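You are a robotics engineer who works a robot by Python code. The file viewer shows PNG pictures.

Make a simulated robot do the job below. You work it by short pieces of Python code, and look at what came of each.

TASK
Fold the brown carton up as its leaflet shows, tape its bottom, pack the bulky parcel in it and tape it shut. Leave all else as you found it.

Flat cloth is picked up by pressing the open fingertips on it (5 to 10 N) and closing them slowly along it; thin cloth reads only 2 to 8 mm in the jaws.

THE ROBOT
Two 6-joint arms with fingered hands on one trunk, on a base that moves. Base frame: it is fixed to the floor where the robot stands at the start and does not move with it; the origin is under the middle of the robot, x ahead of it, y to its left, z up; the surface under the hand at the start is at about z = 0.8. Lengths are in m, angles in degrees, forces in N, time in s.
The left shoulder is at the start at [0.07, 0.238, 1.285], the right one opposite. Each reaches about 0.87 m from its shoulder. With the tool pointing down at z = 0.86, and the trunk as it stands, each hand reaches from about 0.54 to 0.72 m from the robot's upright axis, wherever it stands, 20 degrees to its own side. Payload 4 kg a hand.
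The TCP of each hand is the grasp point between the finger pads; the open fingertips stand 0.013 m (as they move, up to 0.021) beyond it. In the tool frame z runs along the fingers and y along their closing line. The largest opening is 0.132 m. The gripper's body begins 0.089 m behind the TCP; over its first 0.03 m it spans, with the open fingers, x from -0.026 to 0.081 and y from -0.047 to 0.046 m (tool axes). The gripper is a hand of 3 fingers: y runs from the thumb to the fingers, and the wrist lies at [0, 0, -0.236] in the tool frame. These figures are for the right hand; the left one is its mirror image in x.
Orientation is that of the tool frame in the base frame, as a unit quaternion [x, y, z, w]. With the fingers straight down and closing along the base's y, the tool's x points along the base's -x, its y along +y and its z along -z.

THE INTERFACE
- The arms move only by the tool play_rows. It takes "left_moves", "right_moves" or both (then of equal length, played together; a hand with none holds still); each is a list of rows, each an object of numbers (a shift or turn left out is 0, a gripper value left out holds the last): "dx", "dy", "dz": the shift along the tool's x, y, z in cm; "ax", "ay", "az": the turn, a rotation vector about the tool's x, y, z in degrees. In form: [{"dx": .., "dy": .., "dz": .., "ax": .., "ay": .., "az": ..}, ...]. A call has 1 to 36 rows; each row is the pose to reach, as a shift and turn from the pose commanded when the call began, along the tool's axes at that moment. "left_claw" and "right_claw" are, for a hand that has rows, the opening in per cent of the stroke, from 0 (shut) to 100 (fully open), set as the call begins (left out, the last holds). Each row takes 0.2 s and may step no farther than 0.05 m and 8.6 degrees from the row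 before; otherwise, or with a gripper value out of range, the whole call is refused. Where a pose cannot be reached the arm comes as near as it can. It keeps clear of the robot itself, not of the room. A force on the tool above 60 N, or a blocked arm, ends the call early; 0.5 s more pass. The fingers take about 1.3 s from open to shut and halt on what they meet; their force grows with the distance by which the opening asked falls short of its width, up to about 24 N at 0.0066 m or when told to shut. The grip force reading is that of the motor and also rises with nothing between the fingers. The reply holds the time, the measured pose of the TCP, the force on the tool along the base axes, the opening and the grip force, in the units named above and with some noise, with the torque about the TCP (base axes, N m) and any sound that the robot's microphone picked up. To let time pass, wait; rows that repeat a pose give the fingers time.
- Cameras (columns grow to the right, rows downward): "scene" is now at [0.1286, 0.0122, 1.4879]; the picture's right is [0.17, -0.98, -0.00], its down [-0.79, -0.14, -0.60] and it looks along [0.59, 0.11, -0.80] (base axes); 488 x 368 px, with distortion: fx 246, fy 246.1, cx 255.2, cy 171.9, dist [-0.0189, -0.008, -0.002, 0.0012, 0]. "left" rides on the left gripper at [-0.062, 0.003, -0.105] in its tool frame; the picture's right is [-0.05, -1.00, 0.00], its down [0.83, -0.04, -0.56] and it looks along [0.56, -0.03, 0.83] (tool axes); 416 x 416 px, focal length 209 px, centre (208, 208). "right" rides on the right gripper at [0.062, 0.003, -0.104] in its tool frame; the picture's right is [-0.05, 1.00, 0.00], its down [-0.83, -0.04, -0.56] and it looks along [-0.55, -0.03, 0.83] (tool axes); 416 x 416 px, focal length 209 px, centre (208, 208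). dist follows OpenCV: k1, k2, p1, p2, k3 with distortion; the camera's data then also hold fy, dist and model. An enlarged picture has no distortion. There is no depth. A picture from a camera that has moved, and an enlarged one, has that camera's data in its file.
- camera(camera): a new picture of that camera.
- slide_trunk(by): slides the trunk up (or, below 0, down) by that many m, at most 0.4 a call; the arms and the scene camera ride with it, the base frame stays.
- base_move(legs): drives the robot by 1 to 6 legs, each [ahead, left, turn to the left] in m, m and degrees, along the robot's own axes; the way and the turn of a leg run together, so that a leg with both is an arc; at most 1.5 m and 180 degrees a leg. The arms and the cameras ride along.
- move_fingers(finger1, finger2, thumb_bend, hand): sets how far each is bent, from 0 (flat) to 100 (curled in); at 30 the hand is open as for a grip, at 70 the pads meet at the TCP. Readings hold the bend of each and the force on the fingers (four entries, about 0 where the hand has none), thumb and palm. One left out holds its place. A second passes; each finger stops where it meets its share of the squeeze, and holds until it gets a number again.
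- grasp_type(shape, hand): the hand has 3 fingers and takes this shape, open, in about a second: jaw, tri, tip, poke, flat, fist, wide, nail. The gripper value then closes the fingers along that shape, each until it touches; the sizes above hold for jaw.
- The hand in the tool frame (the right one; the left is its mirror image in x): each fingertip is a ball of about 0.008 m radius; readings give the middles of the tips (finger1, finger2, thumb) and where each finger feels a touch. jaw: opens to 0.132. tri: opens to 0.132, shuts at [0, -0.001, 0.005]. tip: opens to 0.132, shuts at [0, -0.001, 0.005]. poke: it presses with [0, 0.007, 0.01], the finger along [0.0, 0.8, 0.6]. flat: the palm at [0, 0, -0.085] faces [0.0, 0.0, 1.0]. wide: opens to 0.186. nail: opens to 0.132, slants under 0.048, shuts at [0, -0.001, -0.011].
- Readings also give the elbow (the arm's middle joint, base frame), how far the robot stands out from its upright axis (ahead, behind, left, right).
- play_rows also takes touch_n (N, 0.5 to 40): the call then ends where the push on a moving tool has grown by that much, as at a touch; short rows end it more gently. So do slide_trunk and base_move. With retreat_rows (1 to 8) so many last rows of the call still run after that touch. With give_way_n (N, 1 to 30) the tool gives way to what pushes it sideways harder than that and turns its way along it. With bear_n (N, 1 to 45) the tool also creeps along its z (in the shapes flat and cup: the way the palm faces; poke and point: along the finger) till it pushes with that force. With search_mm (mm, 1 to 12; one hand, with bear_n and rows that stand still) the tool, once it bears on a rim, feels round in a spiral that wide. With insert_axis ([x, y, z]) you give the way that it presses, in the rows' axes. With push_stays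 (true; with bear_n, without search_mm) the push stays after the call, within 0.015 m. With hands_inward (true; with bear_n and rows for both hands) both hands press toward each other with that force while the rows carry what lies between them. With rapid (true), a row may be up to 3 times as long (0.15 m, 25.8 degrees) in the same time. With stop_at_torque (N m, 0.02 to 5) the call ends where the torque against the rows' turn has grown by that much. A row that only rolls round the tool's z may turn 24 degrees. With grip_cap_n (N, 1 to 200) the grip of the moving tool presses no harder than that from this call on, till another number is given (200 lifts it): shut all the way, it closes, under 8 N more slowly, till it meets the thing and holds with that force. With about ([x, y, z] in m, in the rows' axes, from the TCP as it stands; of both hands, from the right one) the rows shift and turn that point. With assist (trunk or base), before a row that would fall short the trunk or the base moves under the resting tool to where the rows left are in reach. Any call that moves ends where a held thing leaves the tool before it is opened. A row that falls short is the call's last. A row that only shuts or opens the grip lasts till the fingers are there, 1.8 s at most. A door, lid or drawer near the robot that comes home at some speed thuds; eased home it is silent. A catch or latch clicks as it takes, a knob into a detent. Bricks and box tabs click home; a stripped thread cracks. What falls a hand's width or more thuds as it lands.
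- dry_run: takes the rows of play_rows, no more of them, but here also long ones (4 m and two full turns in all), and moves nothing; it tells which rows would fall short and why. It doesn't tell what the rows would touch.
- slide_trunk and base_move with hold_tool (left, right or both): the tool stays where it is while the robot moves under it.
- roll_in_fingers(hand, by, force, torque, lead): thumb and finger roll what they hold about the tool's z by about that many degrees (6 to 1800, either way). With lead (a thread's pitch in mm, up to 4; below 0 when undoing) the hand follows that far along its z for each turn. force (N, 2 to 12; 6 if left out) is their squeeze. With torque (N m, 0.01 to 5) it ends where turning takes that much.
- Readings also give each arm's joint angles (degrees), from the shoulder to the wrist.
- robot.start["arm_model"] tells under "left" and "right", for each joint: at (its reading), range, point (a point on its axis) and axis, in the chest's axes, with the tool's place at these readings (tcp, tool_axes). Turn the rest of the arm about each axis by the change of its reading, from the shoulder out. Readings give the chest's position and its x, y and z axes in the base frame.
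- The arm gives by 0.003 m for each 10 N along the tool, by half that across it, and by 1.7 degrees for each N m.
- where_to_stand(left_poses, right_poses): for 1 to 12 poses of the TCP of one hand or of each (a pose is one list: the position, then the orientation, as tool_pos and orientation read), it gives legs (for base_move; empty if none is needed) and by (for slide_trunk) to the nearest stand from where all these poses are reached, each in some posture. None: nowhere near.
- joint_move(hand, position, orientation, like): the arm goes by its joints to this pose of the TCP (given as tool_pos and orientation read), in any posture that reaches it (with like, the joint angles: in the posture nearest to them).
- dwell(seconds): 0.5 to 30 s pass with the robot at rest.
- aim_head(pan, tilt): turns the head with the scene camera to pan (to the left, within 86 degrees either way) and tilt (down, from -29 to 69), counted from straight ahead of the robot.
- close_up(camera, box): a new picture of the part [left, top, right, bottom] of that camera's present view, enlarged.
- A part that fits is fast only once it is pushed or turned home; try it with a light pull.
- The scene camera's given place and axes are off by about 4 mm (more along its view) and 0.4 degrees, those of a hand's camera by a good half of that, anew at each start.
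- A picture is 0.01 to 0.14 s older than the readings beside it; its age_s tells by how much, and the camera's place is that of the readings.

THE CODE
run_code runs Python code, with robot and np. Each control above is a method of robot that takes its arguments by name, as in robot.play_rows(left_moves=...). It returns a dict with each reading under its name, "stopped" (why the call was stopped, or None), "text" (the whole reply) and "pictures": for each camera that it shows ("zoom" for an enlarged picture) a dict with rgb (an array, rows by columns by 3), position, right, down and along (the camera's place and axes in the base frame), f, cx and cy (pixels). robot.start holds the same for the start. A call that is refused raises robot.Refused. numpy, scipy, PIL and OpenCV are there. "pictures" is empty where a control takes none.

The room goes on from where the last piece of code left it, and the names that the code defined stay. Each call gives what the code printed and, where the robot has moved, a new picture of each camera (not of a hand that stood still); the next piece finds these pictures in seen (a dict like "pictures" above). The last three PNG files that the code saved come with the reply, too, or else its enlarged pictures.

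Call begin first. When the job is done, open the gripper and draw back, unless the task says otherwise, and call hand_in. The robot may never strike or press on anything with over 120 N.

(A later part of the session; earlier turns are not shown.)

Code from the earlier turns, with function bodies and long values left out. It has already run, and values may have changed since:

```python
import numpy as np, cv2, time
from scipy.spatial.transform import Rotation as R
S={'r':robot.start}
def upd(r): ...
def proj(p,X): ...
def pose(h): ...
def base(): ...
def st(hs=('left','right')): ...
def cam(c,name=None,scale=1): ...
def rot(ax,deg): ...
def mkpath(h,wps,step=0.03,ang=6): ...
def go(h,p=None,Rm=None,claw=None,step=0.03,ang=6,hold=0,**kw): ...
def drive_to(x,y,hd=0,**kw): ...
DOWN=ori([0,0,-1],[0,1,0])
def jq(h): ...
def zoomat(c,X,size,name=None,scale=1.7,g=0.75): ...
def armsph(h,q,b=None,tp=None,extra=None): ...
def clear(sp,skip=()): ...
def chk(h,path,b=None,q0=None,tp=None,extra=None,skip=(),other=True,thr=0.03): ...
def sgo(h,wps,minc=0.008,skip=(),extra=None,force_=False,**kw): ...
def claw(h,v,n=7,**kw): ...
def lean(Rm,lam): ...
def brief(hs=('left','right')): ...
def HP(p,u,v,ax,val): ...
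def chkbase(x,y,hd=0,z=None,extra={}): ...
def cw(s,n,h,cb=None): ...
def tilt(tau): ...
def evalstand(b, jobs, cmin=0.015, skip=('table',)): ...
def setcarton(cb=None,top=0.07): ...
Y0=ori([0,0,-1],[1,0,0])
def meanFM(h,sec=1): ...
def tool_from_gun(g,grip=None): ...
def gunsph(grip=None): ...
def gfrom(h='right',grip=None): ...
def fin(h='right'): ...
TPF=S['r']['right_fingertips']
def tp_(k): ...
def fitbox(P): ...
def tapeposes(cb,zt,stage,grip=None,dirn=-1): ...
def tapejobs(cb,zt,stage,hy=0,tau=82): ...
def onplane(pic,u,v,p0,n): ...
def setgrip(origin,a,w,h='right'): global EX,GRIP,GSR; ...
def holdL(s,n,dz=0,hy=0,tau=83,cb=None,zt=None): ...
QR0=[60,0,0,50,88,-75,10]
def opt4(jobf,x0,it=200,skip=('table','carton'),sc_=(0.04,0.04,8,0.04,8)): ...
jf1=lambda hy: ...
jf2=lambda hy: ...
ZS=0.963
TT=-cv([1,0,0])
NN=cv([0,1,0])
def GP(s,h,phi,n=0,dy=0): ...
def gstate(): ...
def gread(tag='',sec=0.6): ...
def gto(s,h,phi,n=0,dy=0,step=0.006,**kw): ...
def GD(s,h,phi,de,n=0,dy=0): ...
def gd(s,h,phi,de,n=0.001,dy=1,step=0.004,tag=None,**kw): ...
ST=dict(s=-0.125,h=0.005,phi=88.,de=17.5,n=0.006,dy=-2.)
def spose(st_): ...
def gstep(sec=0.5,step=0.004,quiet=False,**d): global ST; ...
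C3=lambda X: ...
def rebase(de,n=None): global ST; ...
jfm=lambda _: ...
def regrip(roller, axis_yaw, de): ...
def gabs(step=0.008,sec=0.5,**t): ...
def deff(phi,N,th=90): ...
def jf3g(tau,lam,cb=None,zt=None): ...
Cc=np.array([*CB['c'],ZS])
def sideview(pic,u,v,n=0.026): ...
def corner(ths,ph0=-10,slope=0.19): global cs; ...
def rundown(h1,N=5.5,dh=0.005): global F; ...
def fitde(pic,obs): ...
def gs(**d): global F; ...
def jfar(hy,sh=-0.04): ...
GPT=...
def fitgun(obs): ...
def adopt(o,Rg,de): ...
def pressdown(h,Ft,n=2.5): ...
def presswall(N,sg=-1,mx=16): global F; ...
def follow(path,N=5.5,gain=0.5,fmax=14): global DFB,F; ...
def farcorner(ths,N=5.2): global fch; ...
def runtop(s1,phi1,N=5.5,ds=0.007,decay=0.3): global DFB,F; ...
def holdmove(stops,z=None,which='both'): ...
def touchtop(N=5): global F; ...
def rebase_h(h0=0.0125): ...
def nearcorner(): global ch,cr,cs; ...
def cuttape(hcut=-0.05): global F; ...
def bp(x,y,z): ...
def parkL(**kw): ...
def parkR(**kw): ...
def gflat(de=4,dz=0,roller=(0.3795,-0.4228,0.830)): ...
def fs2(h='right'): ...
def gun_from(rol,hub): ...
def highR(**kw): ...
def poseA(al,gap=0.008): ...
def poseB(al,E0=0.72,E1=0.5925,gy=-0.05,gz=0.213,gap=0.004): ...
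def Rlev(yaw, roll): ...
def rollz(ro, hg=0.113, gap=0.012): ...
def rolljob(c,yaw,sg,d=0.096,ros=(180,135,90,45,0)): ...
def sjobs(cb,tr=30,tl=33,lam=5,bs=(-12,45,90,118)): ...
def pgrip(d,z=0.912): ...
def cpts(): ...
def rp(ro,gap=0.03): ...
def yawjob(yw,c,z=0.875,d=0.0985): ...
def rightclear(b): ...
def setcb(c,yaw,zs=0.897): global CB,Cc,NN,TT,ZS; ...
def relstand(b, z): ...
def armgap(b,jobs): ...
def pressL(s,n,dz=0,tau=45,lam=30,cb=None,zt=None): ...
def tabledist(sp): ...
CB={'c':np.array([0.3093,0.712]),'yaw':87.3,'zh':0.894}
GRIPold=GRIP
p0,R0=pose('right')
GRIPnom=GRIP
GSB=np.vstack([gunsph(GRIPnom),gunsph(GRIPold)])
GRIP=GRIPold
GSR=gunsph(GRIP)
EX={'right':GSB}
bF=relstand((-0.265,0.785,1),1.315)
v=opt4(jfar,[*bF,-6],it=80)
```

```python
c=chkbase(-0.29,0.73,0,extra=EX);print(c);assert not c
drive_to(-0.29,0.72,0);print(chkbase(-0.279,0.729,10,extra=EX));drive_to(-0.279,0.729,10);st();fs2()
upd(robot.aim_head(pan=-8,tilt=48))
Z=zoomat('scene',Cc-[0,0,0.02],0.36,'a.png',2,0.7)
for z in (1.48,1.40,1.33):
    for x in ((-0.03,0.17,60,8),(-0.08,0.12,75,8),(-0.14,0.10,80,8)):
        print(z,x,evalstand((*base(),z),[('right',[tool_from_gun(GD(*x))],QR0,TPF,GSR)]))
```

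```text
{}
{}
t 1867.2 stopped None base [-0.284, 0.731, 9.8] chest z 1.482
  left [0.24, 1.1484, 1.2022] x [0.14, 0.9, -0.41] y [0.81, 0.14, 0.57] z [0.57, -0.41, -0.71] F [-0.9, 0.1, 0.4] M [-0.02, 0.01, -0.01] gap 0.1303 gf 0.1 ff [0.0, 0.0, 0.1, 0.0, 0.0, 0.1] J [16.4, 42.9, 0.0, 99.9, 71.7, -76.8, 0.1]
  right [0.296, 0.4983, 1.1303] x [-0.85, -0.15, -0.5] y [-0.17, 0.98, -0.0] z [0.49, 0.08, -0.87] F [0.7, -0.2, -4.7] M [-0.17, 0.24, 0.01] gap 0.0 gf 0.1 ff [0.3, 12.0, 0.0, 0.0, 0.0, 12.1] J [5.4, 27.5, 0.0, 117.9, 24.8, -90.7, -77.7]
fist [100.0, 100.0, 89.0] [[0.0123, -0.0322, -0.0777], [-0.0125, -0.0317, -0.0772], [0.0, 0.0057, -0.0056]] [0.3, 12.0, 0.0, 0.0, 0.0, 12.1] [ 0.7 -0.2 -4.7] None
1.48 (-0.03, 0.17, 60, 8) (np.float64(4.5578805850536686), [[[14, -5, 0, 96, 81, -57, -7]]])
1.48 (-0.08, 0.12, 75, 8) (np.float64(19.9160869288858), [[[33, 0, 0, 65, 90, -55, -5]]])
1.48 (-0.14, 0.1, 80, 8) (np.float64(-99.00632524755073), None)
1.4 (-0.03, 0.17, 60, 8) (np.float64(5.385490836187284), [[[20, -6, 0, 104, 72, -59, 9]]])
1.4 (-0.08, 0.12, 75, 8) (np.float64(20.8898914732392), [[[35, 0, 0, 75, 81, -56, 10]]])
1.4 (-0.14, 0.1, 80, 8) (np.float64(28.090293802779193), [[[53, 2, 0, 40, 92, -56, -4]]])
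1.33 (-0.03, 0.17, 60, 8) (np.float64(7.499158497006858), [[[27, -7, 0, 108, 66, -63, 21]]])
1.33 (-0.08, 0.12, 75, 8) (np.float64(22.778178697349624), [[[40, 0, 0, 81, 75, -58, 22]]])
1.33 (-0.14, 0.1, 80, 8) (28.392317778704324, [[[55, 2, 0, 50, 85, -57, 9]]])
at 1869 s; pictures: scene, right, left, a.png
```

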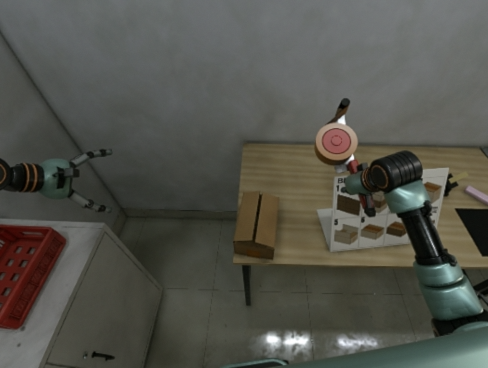

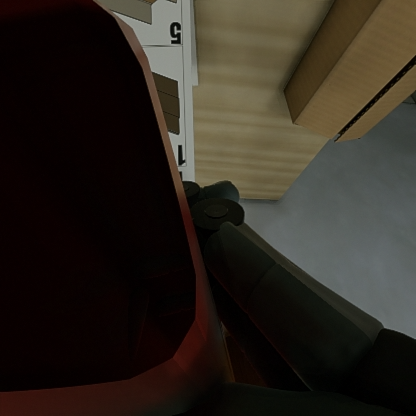

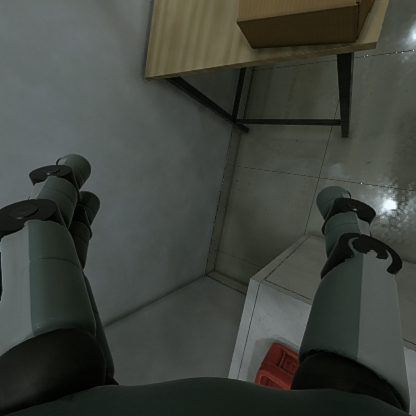

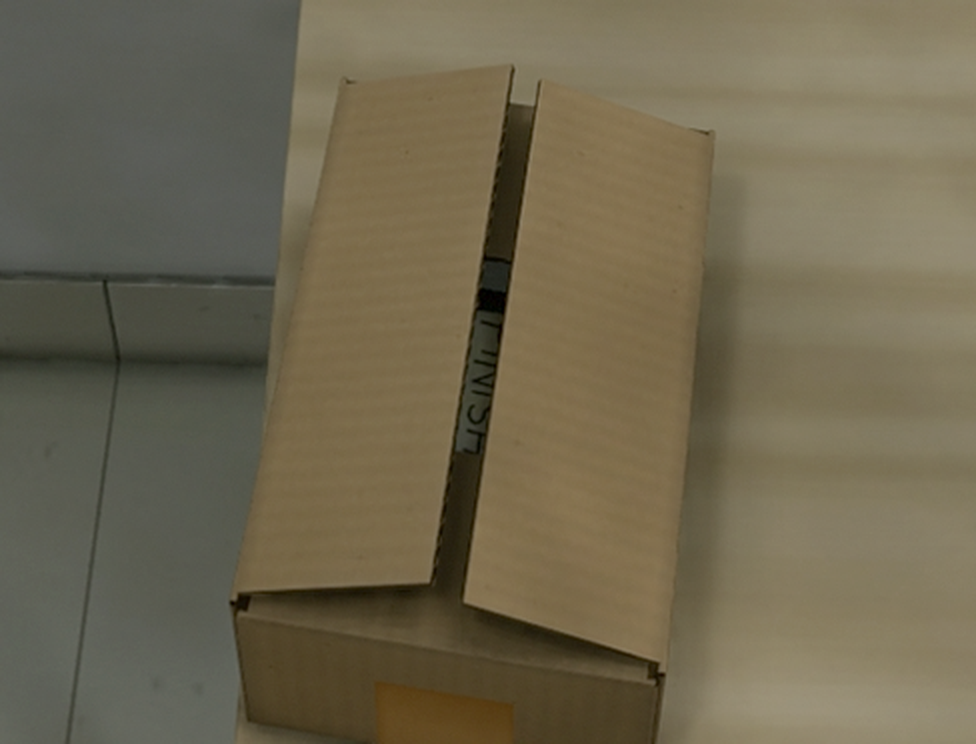

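```python
E2=np.array([HP(Z,u,v,2,0.895) for u,v in ((232,601),(664,680),(714,132),(342,78))]);print(E2);c,yw=fitbox(E2)
print('old',CB);setcb(c,yw);setcarton(CB,0.03)
tg=tool_from_gun(GD(-0.08,0.15,72,8));p,Rm=pose('right');print(tg[0])
from scipy.spatial.transform import Slerp
Rmid=Slerp([0,1],R.concatenate([Rm,tg[1]]))(0.5)
wps=[((p+tg[0])/2+[0,0,0.04],Rmid),tg]
print(chk('right',mkpath('right',wps,0.02,8),extra=GSB,thr=0.08))
sgo('right',wps,extra=GSB,step=0.012,ang=4,hold=1);st('right');fs2()
```

```text
[[0.2355 0.8319 0.895 ]
 [0.2126 0.6895 0.895 ]
 [0.4315 0.666  0.895 ]
 [0.4526 0.8091 0.895 ]]
centre [0.333  0.7491] long (np.float64(-6.1), np.float64(0.2192)) wide (np.float64(81.2), np.float64(0.1444))
old {'c': array([0.33435641, 0.74805964]), 'yaw': -6.0, 'zh': 0.894}
[0.41494008 0.81285899 1.28785248]
{'err': np.float64(0.0), 'marg': np.float64(12.2), 'q': [29.0, -1.0, 0.0, 75.0, 86.0, -55.0, -1.0], 'near': {'leaflet': 0.057}}
t 1877.3 stopped None base [-0.284, 0.731, 9.7] chest z 1.4818
  right [0.4141, 0.8134, 1.2921] x [-0.27, 0.01, 0.96] y [0.87, -0.43, 0.25] z [0.41, 0.9, 0.11] F [0.3, -0.6, -4.2] M [0.27, -0.01, 0.01] gap 0.0 gf 0.1 ff [6.9, 0.4, 0.1, 0.0, 0.0, 12.1] J [28.3, -0.8, 0.0, 76.7, 86.7, -54.9, -0.7]
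fist [100.0, 100.0, 88.0] [[0.0123, -0.0322, -0.0777], [-0.0124, -0.0322, -0.078], [0.0, 0.0057, -0.0056]] [6.9, 0.4, 0.1, 0.0, 0.0, 12.1] [ 0.3 -0.6 -4.2] None
at 1877 s; pictures: scene, right
```

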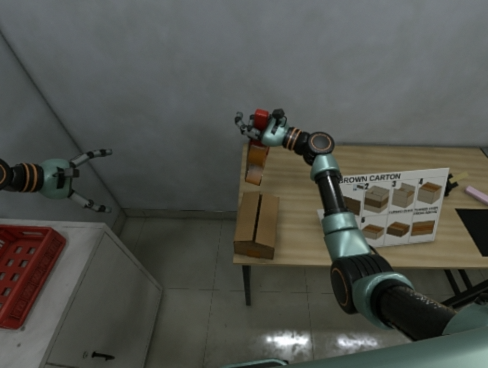

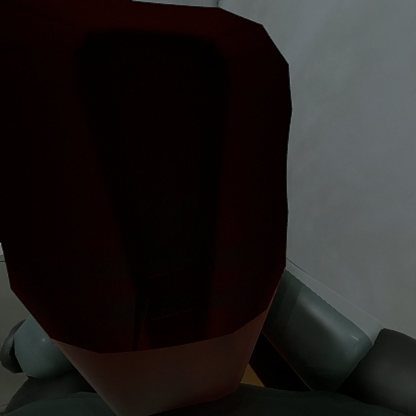

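```python
def relpose(p,Rm):
    a=CB['yaw']+15;d=rot([0,0,1],a).apply([p[0]-0.347,p[1]-0.7133,0]);return np.array([CB['c'][0]+d[0],CB['c'][1]+d[1],p[2]-0.963+ZS]),rot([0,0,1],a)*Rm
upd(robot.slide_trunk(by=1.34-S['r']['chest position'][2],hold_tool='right'));brief()
sgo('right',[tool_from_gun(GD(-0.13,0.07,72,8))],extra=GSB,step=0.01,ang=3,hold=1,skip=('carton',));brief('right')
upd(robot.slide_trunk(by=1.25-S['r']['chest position'][2],hold_tool='right'));st()
LV=relpose((0.38,0.90,1.08),rot([0,0,1],18)*tilt(-108)*Y0);print(LV[0])
wl=[(LV[0]+[-0.03,0.06,0.0],Slerp([0,1],R.concatenate([pose('left')[1],LV[1]]))(0.7)),LV]
print(chk('left',mkpath('left',wl,0.02,8),thr=0.1))
```

```text
1880.0  l [0.239, 1.1486, 1.0621] F[0.1, 0.4, 0.2] ff[0.0, 0.0, 0.1] | r [0.4136, 0.8129, 1.2925] F[0.1, -0.2, -3.5] ff[7.1, 0.4, 0.0]   
1882.5  r [0.4649, 0.8072, 1.2062] F[-0.0, -1.1, -4.5] ff[7.6, 0.3, 0.1]   
t 1884.7 stopped None base [-0.284, 0.731, 9.7] chest z 1.252
  left [0.239, 1.1483, 0.9709] x [0.13, 0.9, -0.41] y [0.81, 0.14, 0.57] z [0.57, -0.41, -0.71] F [-0.1, 0.4, 0.0] M [-0.02, 0.01, -0.03] gap 0.1303 gf 0.0 ff [0.0, 0.0, 0.0, 0.1, 0.0, 0.0] J [16.1, 42.9, 0.0, 99.9, 71.7, -76.5, -0.1]
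  right [0.4653, 0.8082, 1.2087] x [-0.27, 0.03, 0.96] y [0.87, -0.43, 0.26] z [0.42, 0.9, 0.09] F [0.4, 0.6, -4.3] M [0.25, -0.03, 0.0] gap 0.0 gf 0.1 ff [7.7, 0.5, 0.0, 0.1, 0.0, 11.9] J [46.3, 1.1, 0.0, 74.5, 76.6, -57.8, 18.2]
[0.33676825 0.93868255 1.014     ]
{'err': np.float64(0.0), 'marg': np.float64(30.9), 'q': [33.0, 8.0, 0.0, 51.0, 116.0, -80.0, -9.0], 'near': {}}
at 1885 s; pictures: scene, right, left
```

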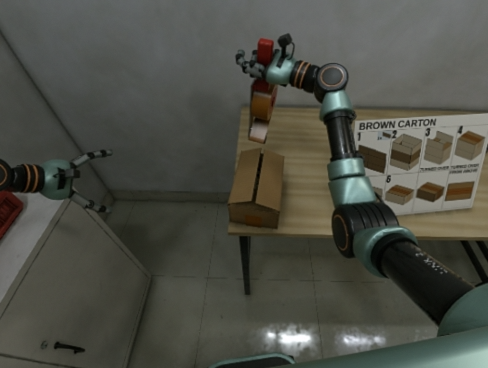

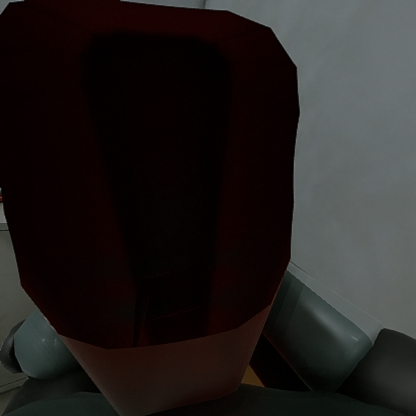

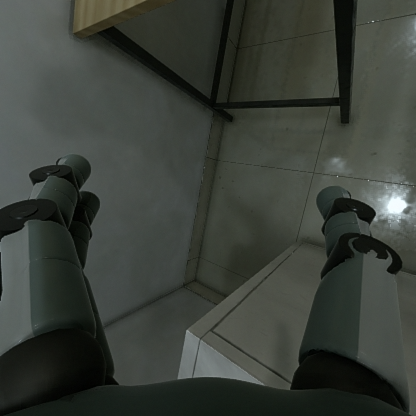

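```python
sgo('left',wl,step=0.02,hold=2);brief()
upd(robot.aim_head(pan=-6,tilt=35))
def gviews():
    global PA,PB
    g=gfrom();cen=g[0]+g[1].apply([0.04,0.09,-0.03])
    PA=zoomat('left',cen,0.27,'a.png',2,0.6)
    PB=zoomat('scene',g[0]+g[1].apply([0.02,0.09,0]),0.36,'b.png',2,0.6)
    for k in GPT: print(k,(proj(PA,g[0]+g[1].apply(GPT[k]))[0]*2).round(),(proj(PB,g[0]+g[1].apply(GPT[k]))[0]*2).round())
gviews()
```

```text
1889.3  l [0.3361, 0.9392, 1.0123] F[-0.0, -0.3, -0.3] ff[0.0, 0.0, 0.0] | r [0.4653, 0.8063, 1.2071] F[-0.4, -1.0, -5.0] ff[7.7, 0.3, 0.0]   
A [535.  82.] [409. 186.]
B [373.  73.] [434.  82.]
K [327. 449.] [436. 294.]
f1 [486. 739.] [407. 568.]
f2 [457. 748.] [411. 559.]
rL [478. 734.] [418. 560.]
rR [559. 709.] [549. 575.]
at 1890 s; pictures: scene, left, a.png, b.png
```

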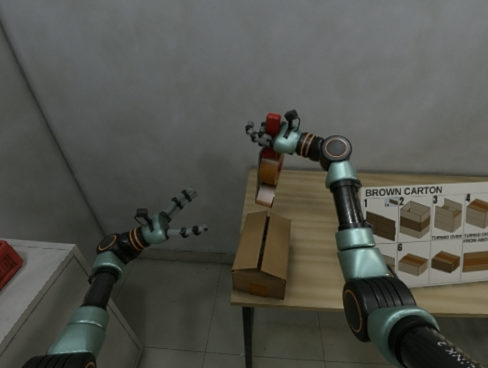

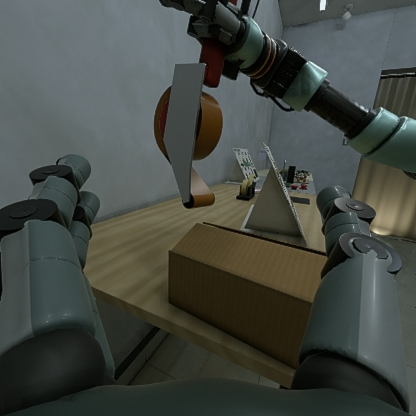

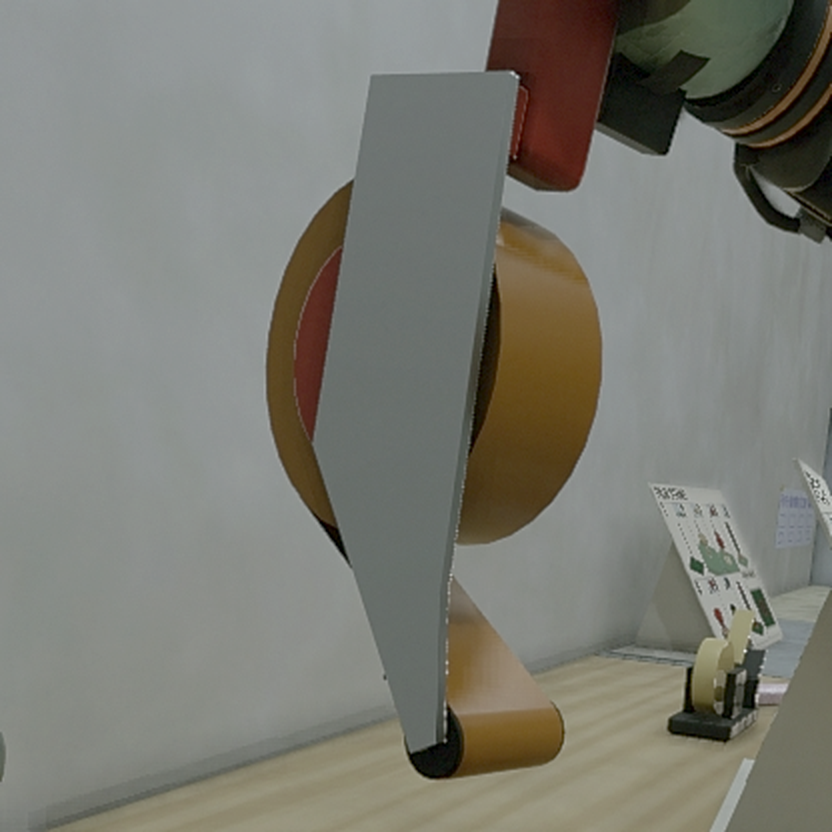

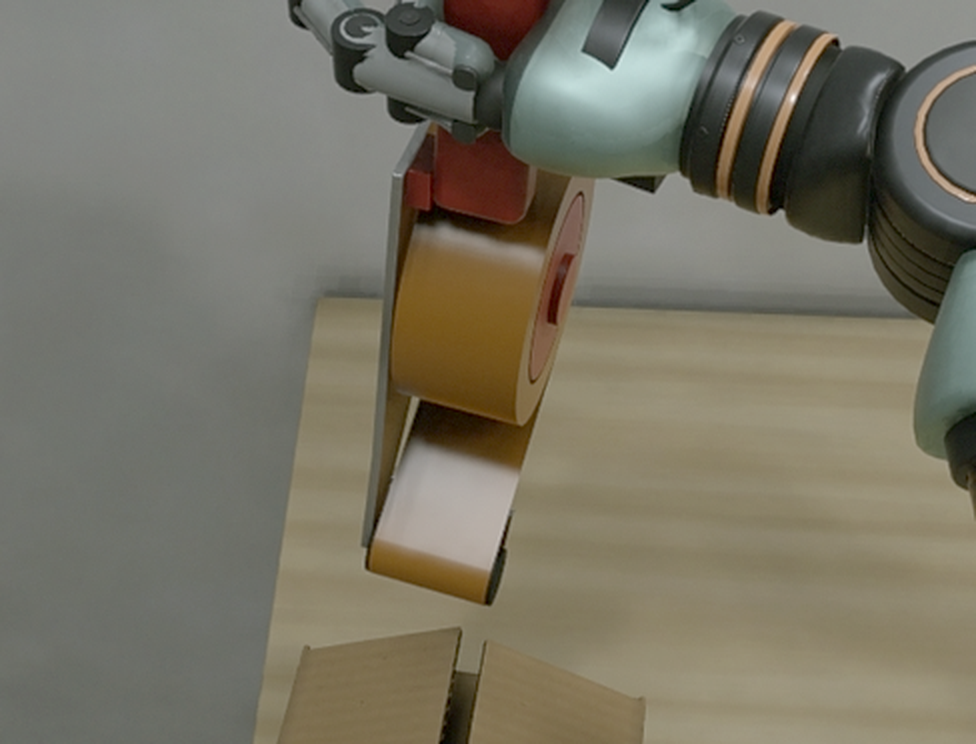

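```python
obs=[(PA,'A',np.array([510,72])),(PA,'B',np.array([371,75])),(PA,'K',np.array([313,443])),(PA,'f1',np.array([437,742])),(PA,'f2',np.array([411,751])),(PB,'A',np.array([393,175])),(PB,'f1',np.array([362,546])),(PB,'rR',np.array([496,577]))]
o,Rg,de_=fitgun(obs);print(de_,gstate())
a=Rg.apply([0,1,0]);w=Rg.apply([0,0,1]);print('phi real',np.degrees(np.arctan2(a[2],a@TT)),'w in carton axes',np.round([w@TT,w@NN,w[2]],3))
print('carton far corners in left cam',np.round(C3(HP(cam('left'),168,250,2,0.895)),4))
print(meanFM('right',1.5))
```

```text
res [0.0, -2.0, 0.0, -1.0, -1.0, 1.0, -2.0, -1.0, -2.0, -1.0, 1.0, -0.0, -1.0, 4.0, 3.0, 2.0]
roller [-0.1011  0.0658  0.0176] rot in gun axes [ 3.1 -9.2  0.1] pivot shift [-0.0011 -0.0011 -0.0012]
0.13568182582806593 (np.float64(-0.1001226879433077), np.float64(0.06635702049380687), np.float64(79.63527180870744), np.float64(-0.0014676520934489333))
phi real 79.24445080170413 w in carton axes [ 0.151 -0.985 -0.08 ]
carton far corners in left cam [-0.1109 -0.002   0.0804]
(array([ 0.19, -0.03, -4.01]), array([ 0.26 , -0.004,  0.   ]))
at 1892 s; pictures: scene
```

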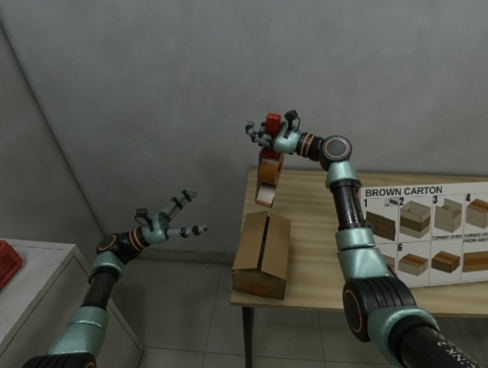

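```python
FG=np.array([0.05,-0.03,-4.02])
adopt(o,Rg,0)
F=gabs(s=-0.135,h=0.06,phi=80,n=0.002,dy=0,step=0.006)
v=evalstand((*base(),1.252),jfar(-6),skip=('table','carton'));print(v,armgap((*base(),1.252),jfar(-6)))
for h,ps,q0,tp,ex in jfar(-6): print('   ',h,chk(h,ps,(*base(),1.252),q0,tp,ex,skip=('carton',),thr=0.06))
gviews()
```

```text
[ 0.0578  0.2325 -0.0758] [[-0.094, 0.98, 0.175], [0.995, 0.098, -0.017], [-0.034, 0.173, -0.984]]
{'s': -0.0985, 'h': 0.0651, 'phi': np.float64(79.7997), 'de': 0, 'n': -0.0006, 'dy': np.float64(-8.6947)}
[-0.135 0.0600 80 0.0] s -0.1374 h 0.0604 phi 79.4 n 0.0218 | Ft 0.1 Fn 0.5 Fz -0.4 | M [-0.09, 0.27, 0.12] ff [7.9, 0.3, 13.0] | L t -0.1 n 0.5 z 0.4  
(np.float64(-99.01699269126338), None) [0.149, 0.124, 0.057, 0.052, 0.047]
    right {'err': np.float64(0.017), 'marg': np.float64(17.2), 'q': [30.0, -1.0, 0.0, 89.0, 78.0, -66.0, 4.0], 'near': {'leaflet': 0.029, 'table': 0.043}}
    left {'err': np.float64(0.0001), 'marg': np.float64(13.9), 'q': [47.0, -9.0, 0.0, 26.0, 73.0, -101.0, -18.0], 'near': {}}
A [537.  89.] [426. 180.]
B [388.  77.] [453.  80.]
K [332. 447.] [435. 292.]
f1 [474. 746.] [389. 563.]
f2 [447. 756.] [392. 554.]
rL [469. 742.] [400. 555.]
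rR [568. 726.] [529. 578.]
at 1894 s; pictures: scene, right, a.png, b.png
```

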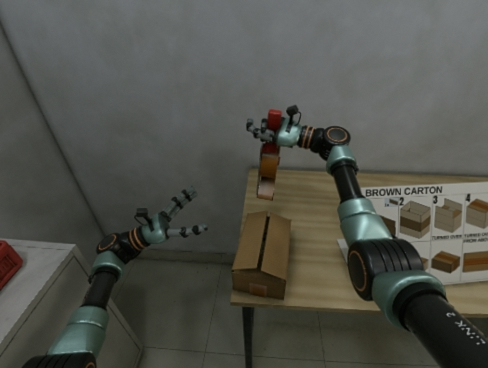

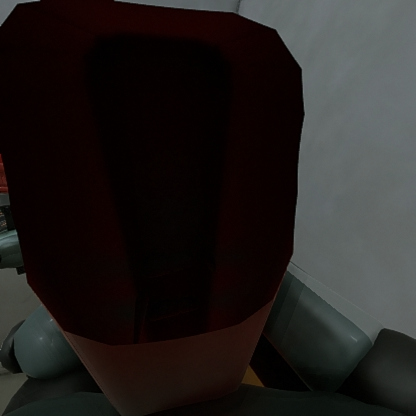

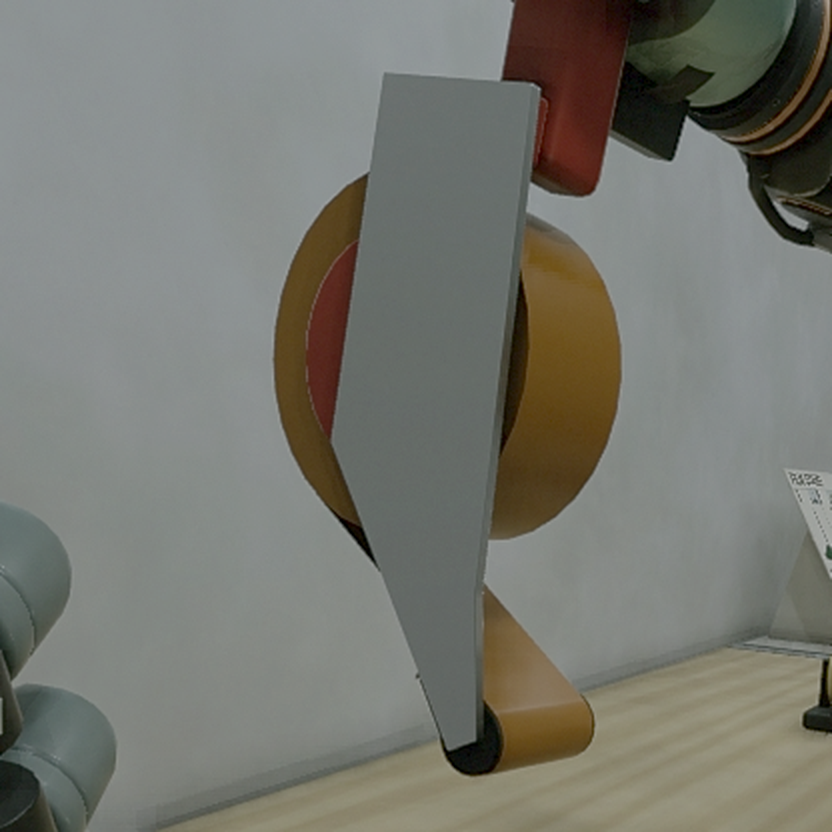

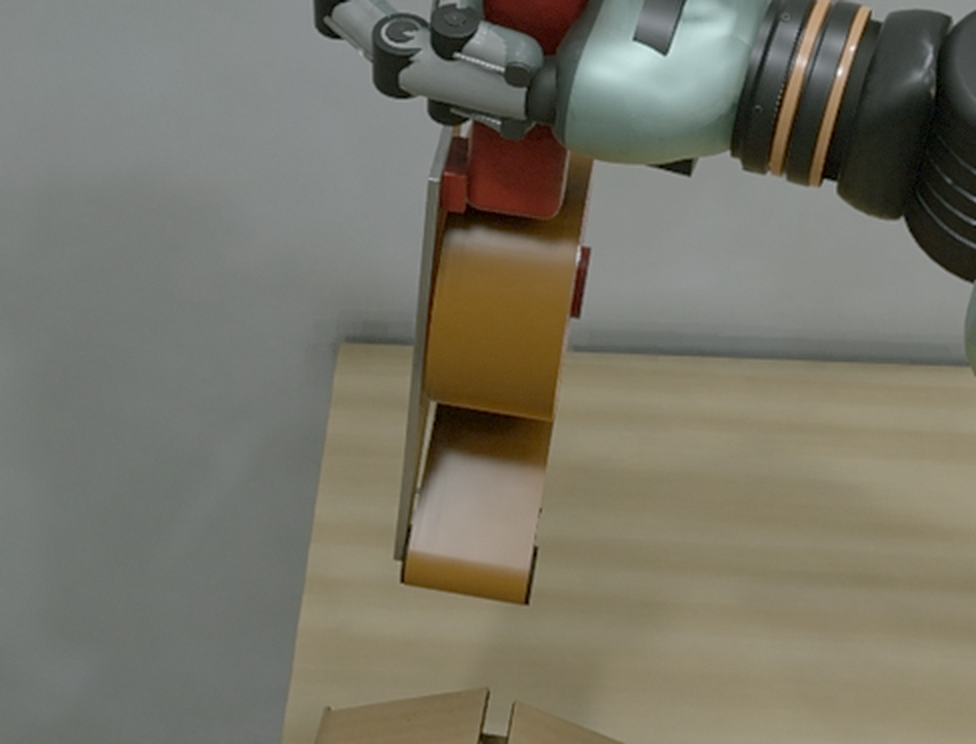

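```python
ST.update(s=-0.12,h=0.06)
go('right',*spose(ST),step=0.005,ang=1.5,hold=2);gread()
v=opt4(jfar,[-0.27,0.73,10,1.245,-6],it=150);print(armgap(v[:4],jfar(v[4])))
for h,ps,q0,tp,ex in jfar(v[4]): print('   ',h,chk(h,ps,v[:4],q0,tp,ex,skip=('carton',),thr=0.06))
vF=v
gviews()
```

```text
s -0.1188 h 0.0604 phi 80.4 n 0.0028 | Ft -0.3 Fn -0.2 Fz 0.0 | M [-0.07, 0.29, 0.11] ff [8.0, 0.3, 13.0] | L t 0.3 n -0.3 z 0.1  
score 11.8 [-0.244, 0.746, 8.439, 1.293, -11.225] [[[53, 3, 0, 51, 87, -68, -1], [21, -2, 0, 95, 80, -67, 1]], [[44, -9, 0, 24, 70, -103, -24], [44, -9, 0, 24, 70, -103, -24]]]
[0.145, 0.138, 0.053, 0.048, 0.043]
    right {'err': np.float64(0.0002), 'marg': np.float64(21.2), 'q': [21.0, -2.0, 0.0, 95.0, 80.0, -67.0, 1.0], 'near': {'leaflet': 0.032, 'table': 0.037}}
    left {'err': np.float64(0.0002), 'marg': np.float64(11.8), 'q': [44.0, -9.0, 0.0, 24.0, 70.0, -103.0, -24.0], 'near': {}}
A [526.  86.] [413. 184.]
B [369.  76.] [436.  83.]
K [330. 447.] [435. 298.]
f1 [490. 736.] [405. 572.]
f2 [462. 745.] [409. 563.]
rL [482. 730.] [417. 563.]
rR [569. 704.] [547. 579.]
at 1896 s; pictures: scene, right, a.png, b.png
```

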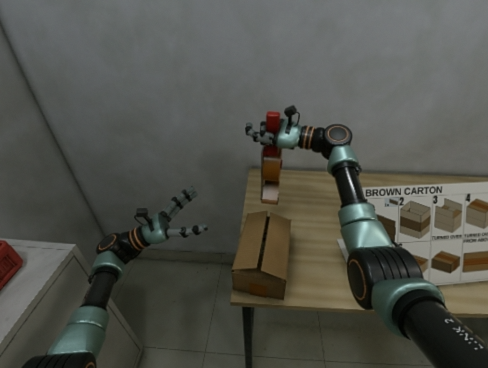

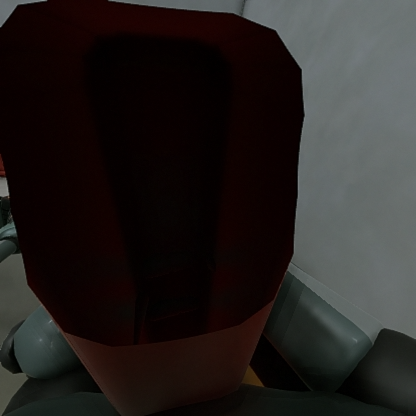

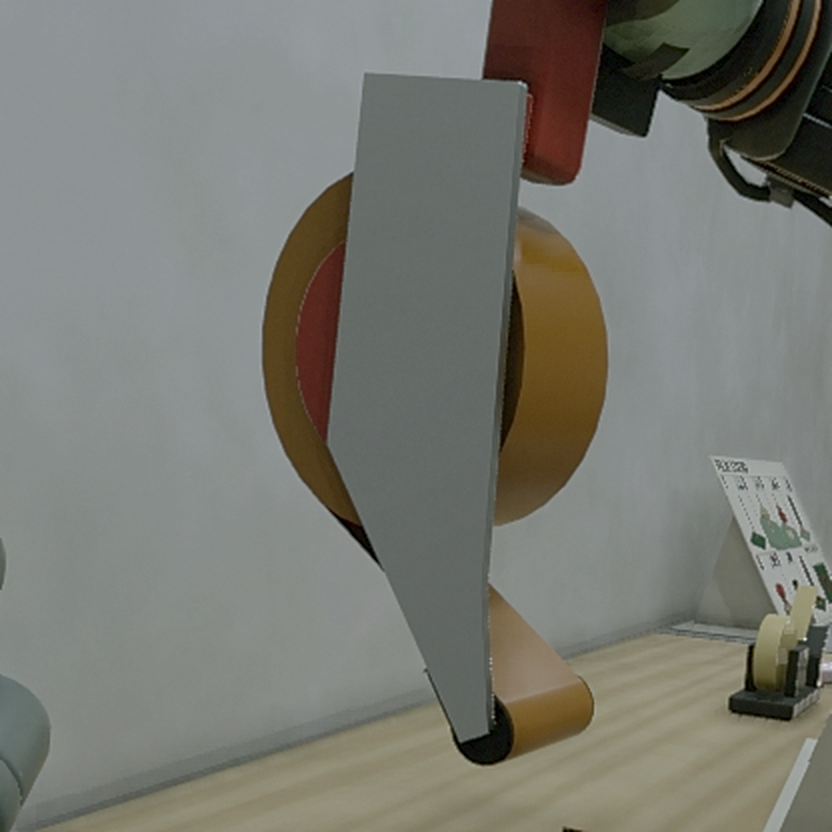

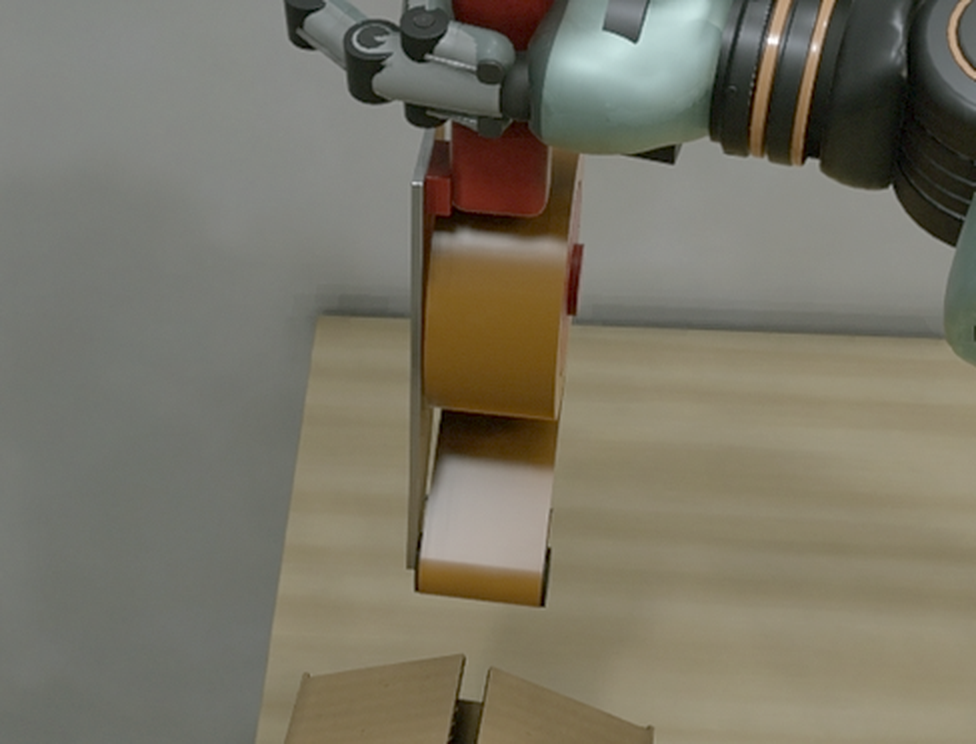

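```python
holdmove([(-0.244,0.746,8.4)],1.293)
gread()
upd(robot.aim_head(pan=-7,tilt=47))
Z=zoomat('scene',Cc-[0,0,0.0],0.36,'a.png',2,0.7)
for s,n in ((-1,1),(-1,-1),(1,-1),(1,1)): print(s,n,(proj(Z,cw(s*0.1095,n*0.072,0.001))*2).round())
```

```text
[-0.241  0.747  8.5  ] 1.2913 None {'left': [-0.0001, -0.0018, -0.0006], 'right': [-0.0014, -0.0003, -0.002]}
 s -0.1173 h 0.0588 phi 80.3 n 0.0054 | Ft 0.2 Fn 0.1 Fz 0.3 | M [-0.07, 0.3, 0.11] ff [8.1, 0.2, 13.1] | L t -0.0 n -0.1 z 0.3  
-1 1 [[240. 620.]]
-1 -1 [[671. 672.]]
1 -1 [[702. 176.]]
1 1 [[347. 141.]]
at 1901 s; pictures: scene, a.png
```

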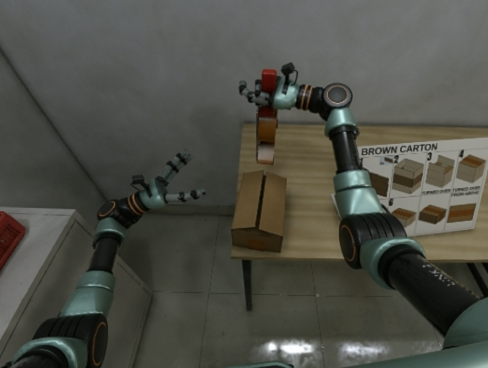

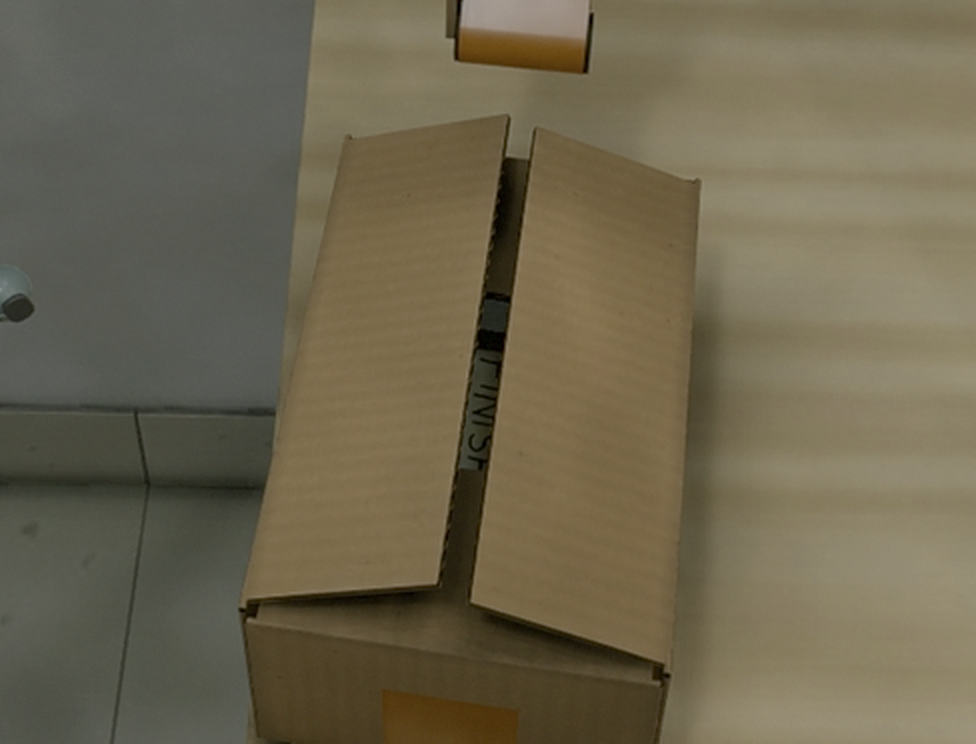

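```python
E2=np.array([HP(Z,u,v,2,0.895) for u,v in ((240,610),(670,678),(700,181),(346,136))]);print(E2);c,yw=fitbox(E2);print(CB)
setcb(c,yw,0.8965);setcarton(CB,0.003)
HY=-11
hl=holdL(-0.04,-0.021,0.045,HY)
wl=[(hl[0]+[0,0.07,0.02],hl[1]),hl]
claw('left',60,4)
print(chk('left',mkpath('left',wl,0.02,8),thr=0.08))
sgo('left',wl,step=0.015,ang=4,hold=1);brief('left')
go('left',*holdL(-0.04,-0.021,0.006,HY),step=0.003,touch_n=10);brief('left')
pressdown('left',12,n=3);fin('left')
Z=zoomat('scene',Cc-[0,0,0.0],0.36,'a.png',2,0.7)
```

```text
[[0.2356 0.8326 0.895 ]
 [0.2145 0.6897 0.895 ]
 [0.4315 0.6667 0.895 ]
 [0.4522 0.8094 0.895 ]]
centre [0.3334 0.7496] long (np.float64(-6.1), np.float64(0.218)) wide (np.float64(81.7), np.float64(0.1443))
{'c': array([0.33305 , 0.749125]), 'yaw': -6.1, 'zh': 0.894}
{'err': np.float64(0.0), 'marg': np.float64(1.5), 'q': [35.0, -10.0, 0.0, 49.0, 72.0, -108.0, -8.0], 'near': {'carton': 0.045}}
1907.5  l [0.2482, 0.7509, 0.9621] F[-0.4, 0.1, 0.8] ff[0.0, 0.1, 0.1]   
1910.4  l [0.2484, 0.7475, 0.926] F[-0.8, -1.3, 2.9] ff[0.1, 3.3, 0.0]   
1917.4  l [0.2491, 0.7495, 0.9107] F[-2.5, -0.3, 12.6] ff[0.0, 12.9, 0.0]   
    [0.0, 12.9, 0.0, 0.0, 0.0, 0.1] [[-0.0123, 0.0475, 0.0048], [0.0119, 0.0474, 0.0051], [0.0001, -0.0493, 0.0053]] [None, [0.017, 0.0479, 0.0081], None]
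at 1917 s; pictures: scene, left, a.png
```

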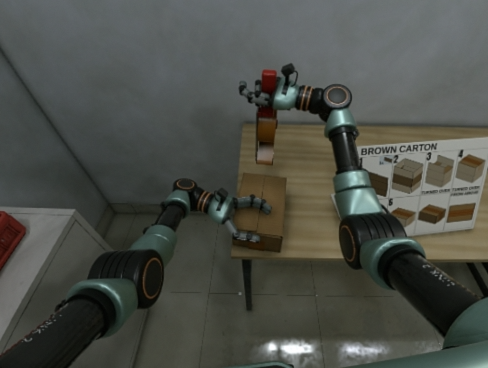

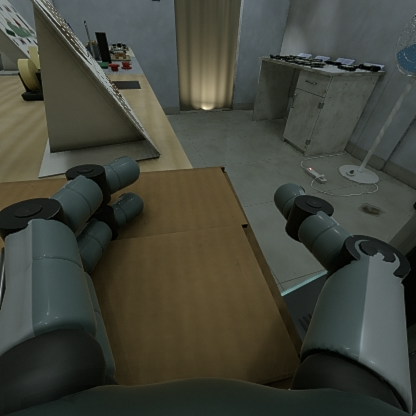

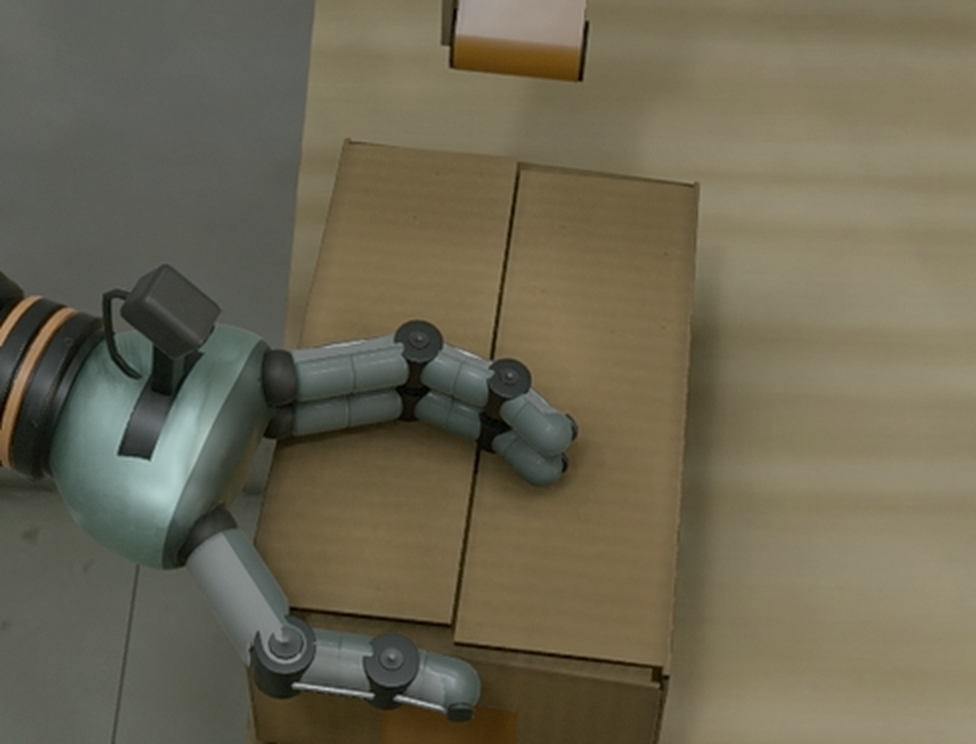

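```python
NT=0.002
ST.update(n=0.002,dy=-1.5,phi=80,de=0)
go('right',*spose(ST),step=0.004,ang=1.5,hold=2);gread()
F=gabs(s=-0.146,h=0.035,phi=80,step=0.006)
F=gabs(s=-0.146,h=0.0,phi=82,step=0.006)
F=gabs(s=-0.142,h=-0.05,phi=84,step=0.006)
print(clear(armsph('right',jq('right'),extra=GSR)))
F=gabs(s=-0.130,step=0.003)
F=gabs(s=-0.124,step=0.002)
Z=zoomat('scene',Cc+[0.1,0,0.06],0.5,'a.png',2,0.7)
```

```text
s -0.1194 h 0.0597 phi 80.1 n 0.0031 | Ft -0.2 Fn 0.3 Fz -0.5 | M [-0.09, 0.27, 0.11] ff [8.4, 0.3, 13.2] | L t 1.8 n -0.3 z 12.7  
[-0.146 0.0350 80 0.0] s -0.1452 h 0.0364 phi 80.1 n 0.0014 | Ft 0.1 Fn 0.3 Fz -0.0 | M [-0.04, 0.25, 0.12] ff [8.3, 0.3, 13.5] | L t 1.9 n -0.7 z 12.6  
[-0.146 0.0000 82 0.0] s -0.1449 h 0.0002 phi 82.3 n 0.0013 | Ft -0.2 Fn 0.1 Fz -0.1 | M [-0.1, 0.3, 0.14] ff [8.2, 0.3, 13.6] | L t 1.6 n -0.0 z 13.1  
[-0.142 -0.0500 84 0.0] s -0.1431 h -0.0491 phi 83.7 n 0.0001 | Ft 0.6 Fn -0.1 Fz -0.0 | M [-0.06, 0.3, 0.05] ff [8.1, 0.3, 13.7] | L t 2.0 n -0.9 z 12.8  
{'leaflet': 0.032765678480554096, 'disp': 0.54178185801094, 'case': 0.7611704588782509, 'film': 1.0428714727552135, 'cabinet': 0.5882157028465221, 'carton': 0.014087393952742127, 'wall': 0.3033629554956404, 'table': 0.03613277742987886}
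[-0.130 -0.0500 84 0.0] s -0.1314 h -0.0493 phi 83.8 n -0.0003 | Ft 0.2 Fn -0.4 Fz 0.1 | M [-0.06, 0.27, 0.06] ff [8.2, 0.2, 13.7] | L t 1.9 n -0.9 z 12.6  
[-0.124 -0.0500 84 0.0] s -0.1266 h -0.0521 phi 83.7 n -0.0001 | Ft 0.1 Fn -0.3 Fz -0.4 | M [-0.03, 0.29, 0.08] ff [7.8, 0.4, 13.7] | L t 2.0 n -0.8 z 13.1
at 1929 s; pictures: scene, right, a.png
```

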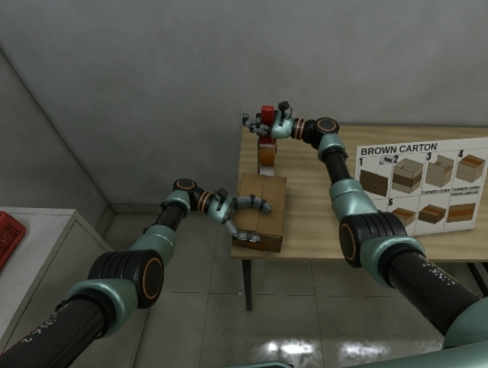

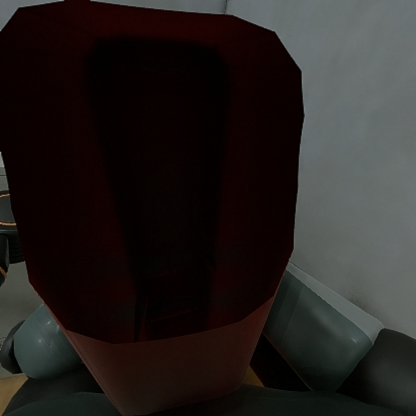

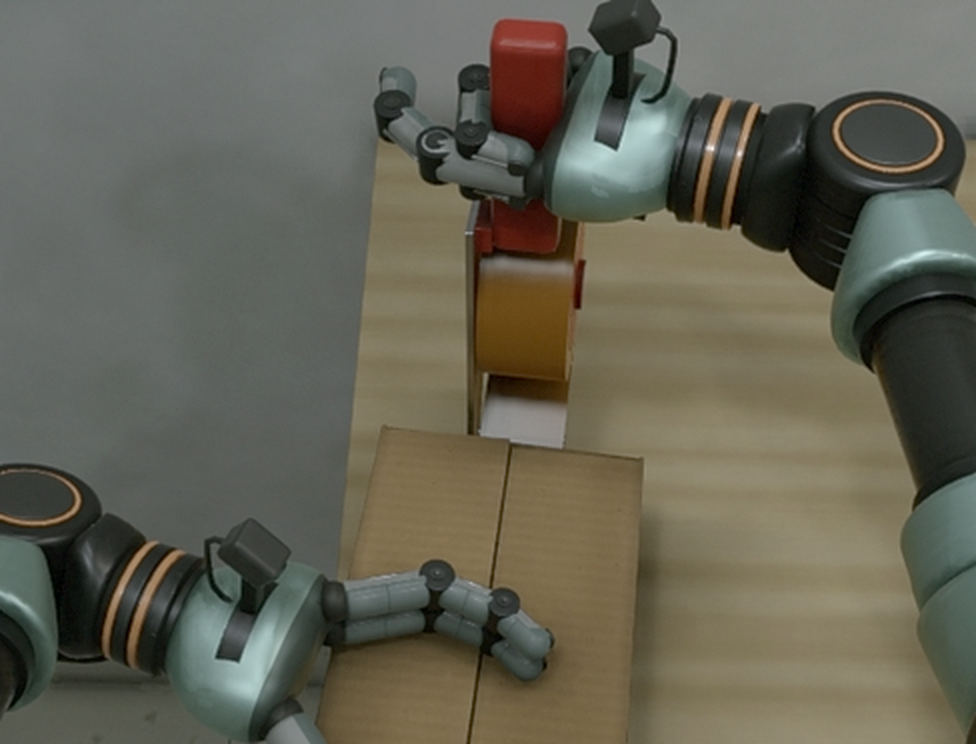

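```python
for u,v in ((481,432),(565,440),(477,368),(571,378)):
    print(np.round(C3(onplane(Z,u,v,Cc+TT*(-0.122 if v>400 else -0.118),TT)),4))
print('seam',[np.round(C3(HP(Z,u,v,2,ZS)),4) for u,v in ((511,446),(497,560),(472,720))])
```

```text
[-0.122  -0.01    0.0185]
[-0.122  -0.0098 -0.0285]
[-0.118   0.0443  0.0209]
[-0.118   0.0434 -0.0291]
seam [array([-1.047e-01,  0.000e+00,  1.000e-04]), array([-0.0261,  0.    , -0.001 ]), array([ 0.0687,  0.    , -0.    ])]
at 1929 s; pictures: none, as the robot has not moved
```

```python
NT=0.006
F=gabs(n=0.0065,step=0.002)
presswall(5.3)
Z=zoomat('scene',Cc+[0.1,0,0.06],0.5,'a.png',2,0.7)
```

```text
[-0.124 -0.0500 84 0.0] s -0.1248 h -0.0507 phi 83.7 n 0.0054 | Ft -0.4 Fn -0.0 Fz -0.9 | M [-0.07, 0.27, 0.01] ff [7.7, 0.4, 13.7] | L t 1.7 n -0.1 z 13.0  
[-0.124 -0.0500 84 3.0] s -0.1152 h -0.0505 phi 86.5 n 0.0059 | Ft -1.4 Fn 0.6 Fz 0.1 | M [-0.01, 0.32, -0.18] ff [5.0, 1.1, 13.3] | L t 1.8 n -0.8 z 12.8  
[-0.124 -0.0500 84 6.0] s -0.1037 h -0.0478 phi 89.4 n 0.0064 | Ft -1.4 Fn 0.2 Fz 0.1 | M [0.07, 0.37, -0.22] ff [3.0, 3.1, 12.2] | L t 2.1 n -0.7 z 13.1  
[-0.124 -0.0500 84 9.0] s -0.0921 h -0.0455 phi 92.2 n 0.0069 | Ft -1.7 Fn -0.0 Fz -0.7 | M [0.02, 0.38, -0.3] ff [1.6, 6.3, 11.1] | L t 1.8 n -0.8 z 12.4  
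[-0.124 -0.0500 84 12.0] s -0.0805 h -0.0426 phi 95.2 n 0.0069 | Ft -1.6 Fn 0.1 Fz -0.3 | M [0.12, 0.42, -0.41] ff [0.5, 11.5, 10.3] | L t 2.6 n -1.3 z 12.9  
[-0.124 -0.0500 84 15.0] s -0.0707 h -0.0406 phi 97.9 n 0.0071 | Ft -3.0 Fn -0.0 Fz 0.3 | M [0.17, 0.41, -0.51] ff [0.2, 15.5, 9.9] | L t 1.8 n -0.9 z 13.3  
[-0.124 -0.0500 84 18.0] s -0.0600 h -0.0366 phi 100.5 n 0.0057 | Ft -3.4 Fn 0.6 Fz 0.2 | M [0.22, 0.45, -0.71] ff [0.2, 21.9, 10.2] | L t 2.6 n -0.5 z 13.4  
[-0.124 -0.0500 84 21.0] heard: rip s -0.0520 h -0.0332 phi 102.8 n 0.0075 | Ft -4.4 Fn 0.1 Fz 0.1 | M [0.28, 0.42, -0.98] ff [0.0, 28.4, 10.5] | L t 2.2 n -0.4 z 13.5  
[-0.124 -0.0500 84 22.7] s -0.0471 h -0.0309 phi 104.1 n 0.0063 | Ft -6.0 Fn 0.5 Fz -0.0 | M [0.33, 0.46, -1.24] ff [0.0, 34.8, 10.8] | L t 3.0 n -0.6 z 13.7
at 1942 s; pictures: scene, right, a.png
```

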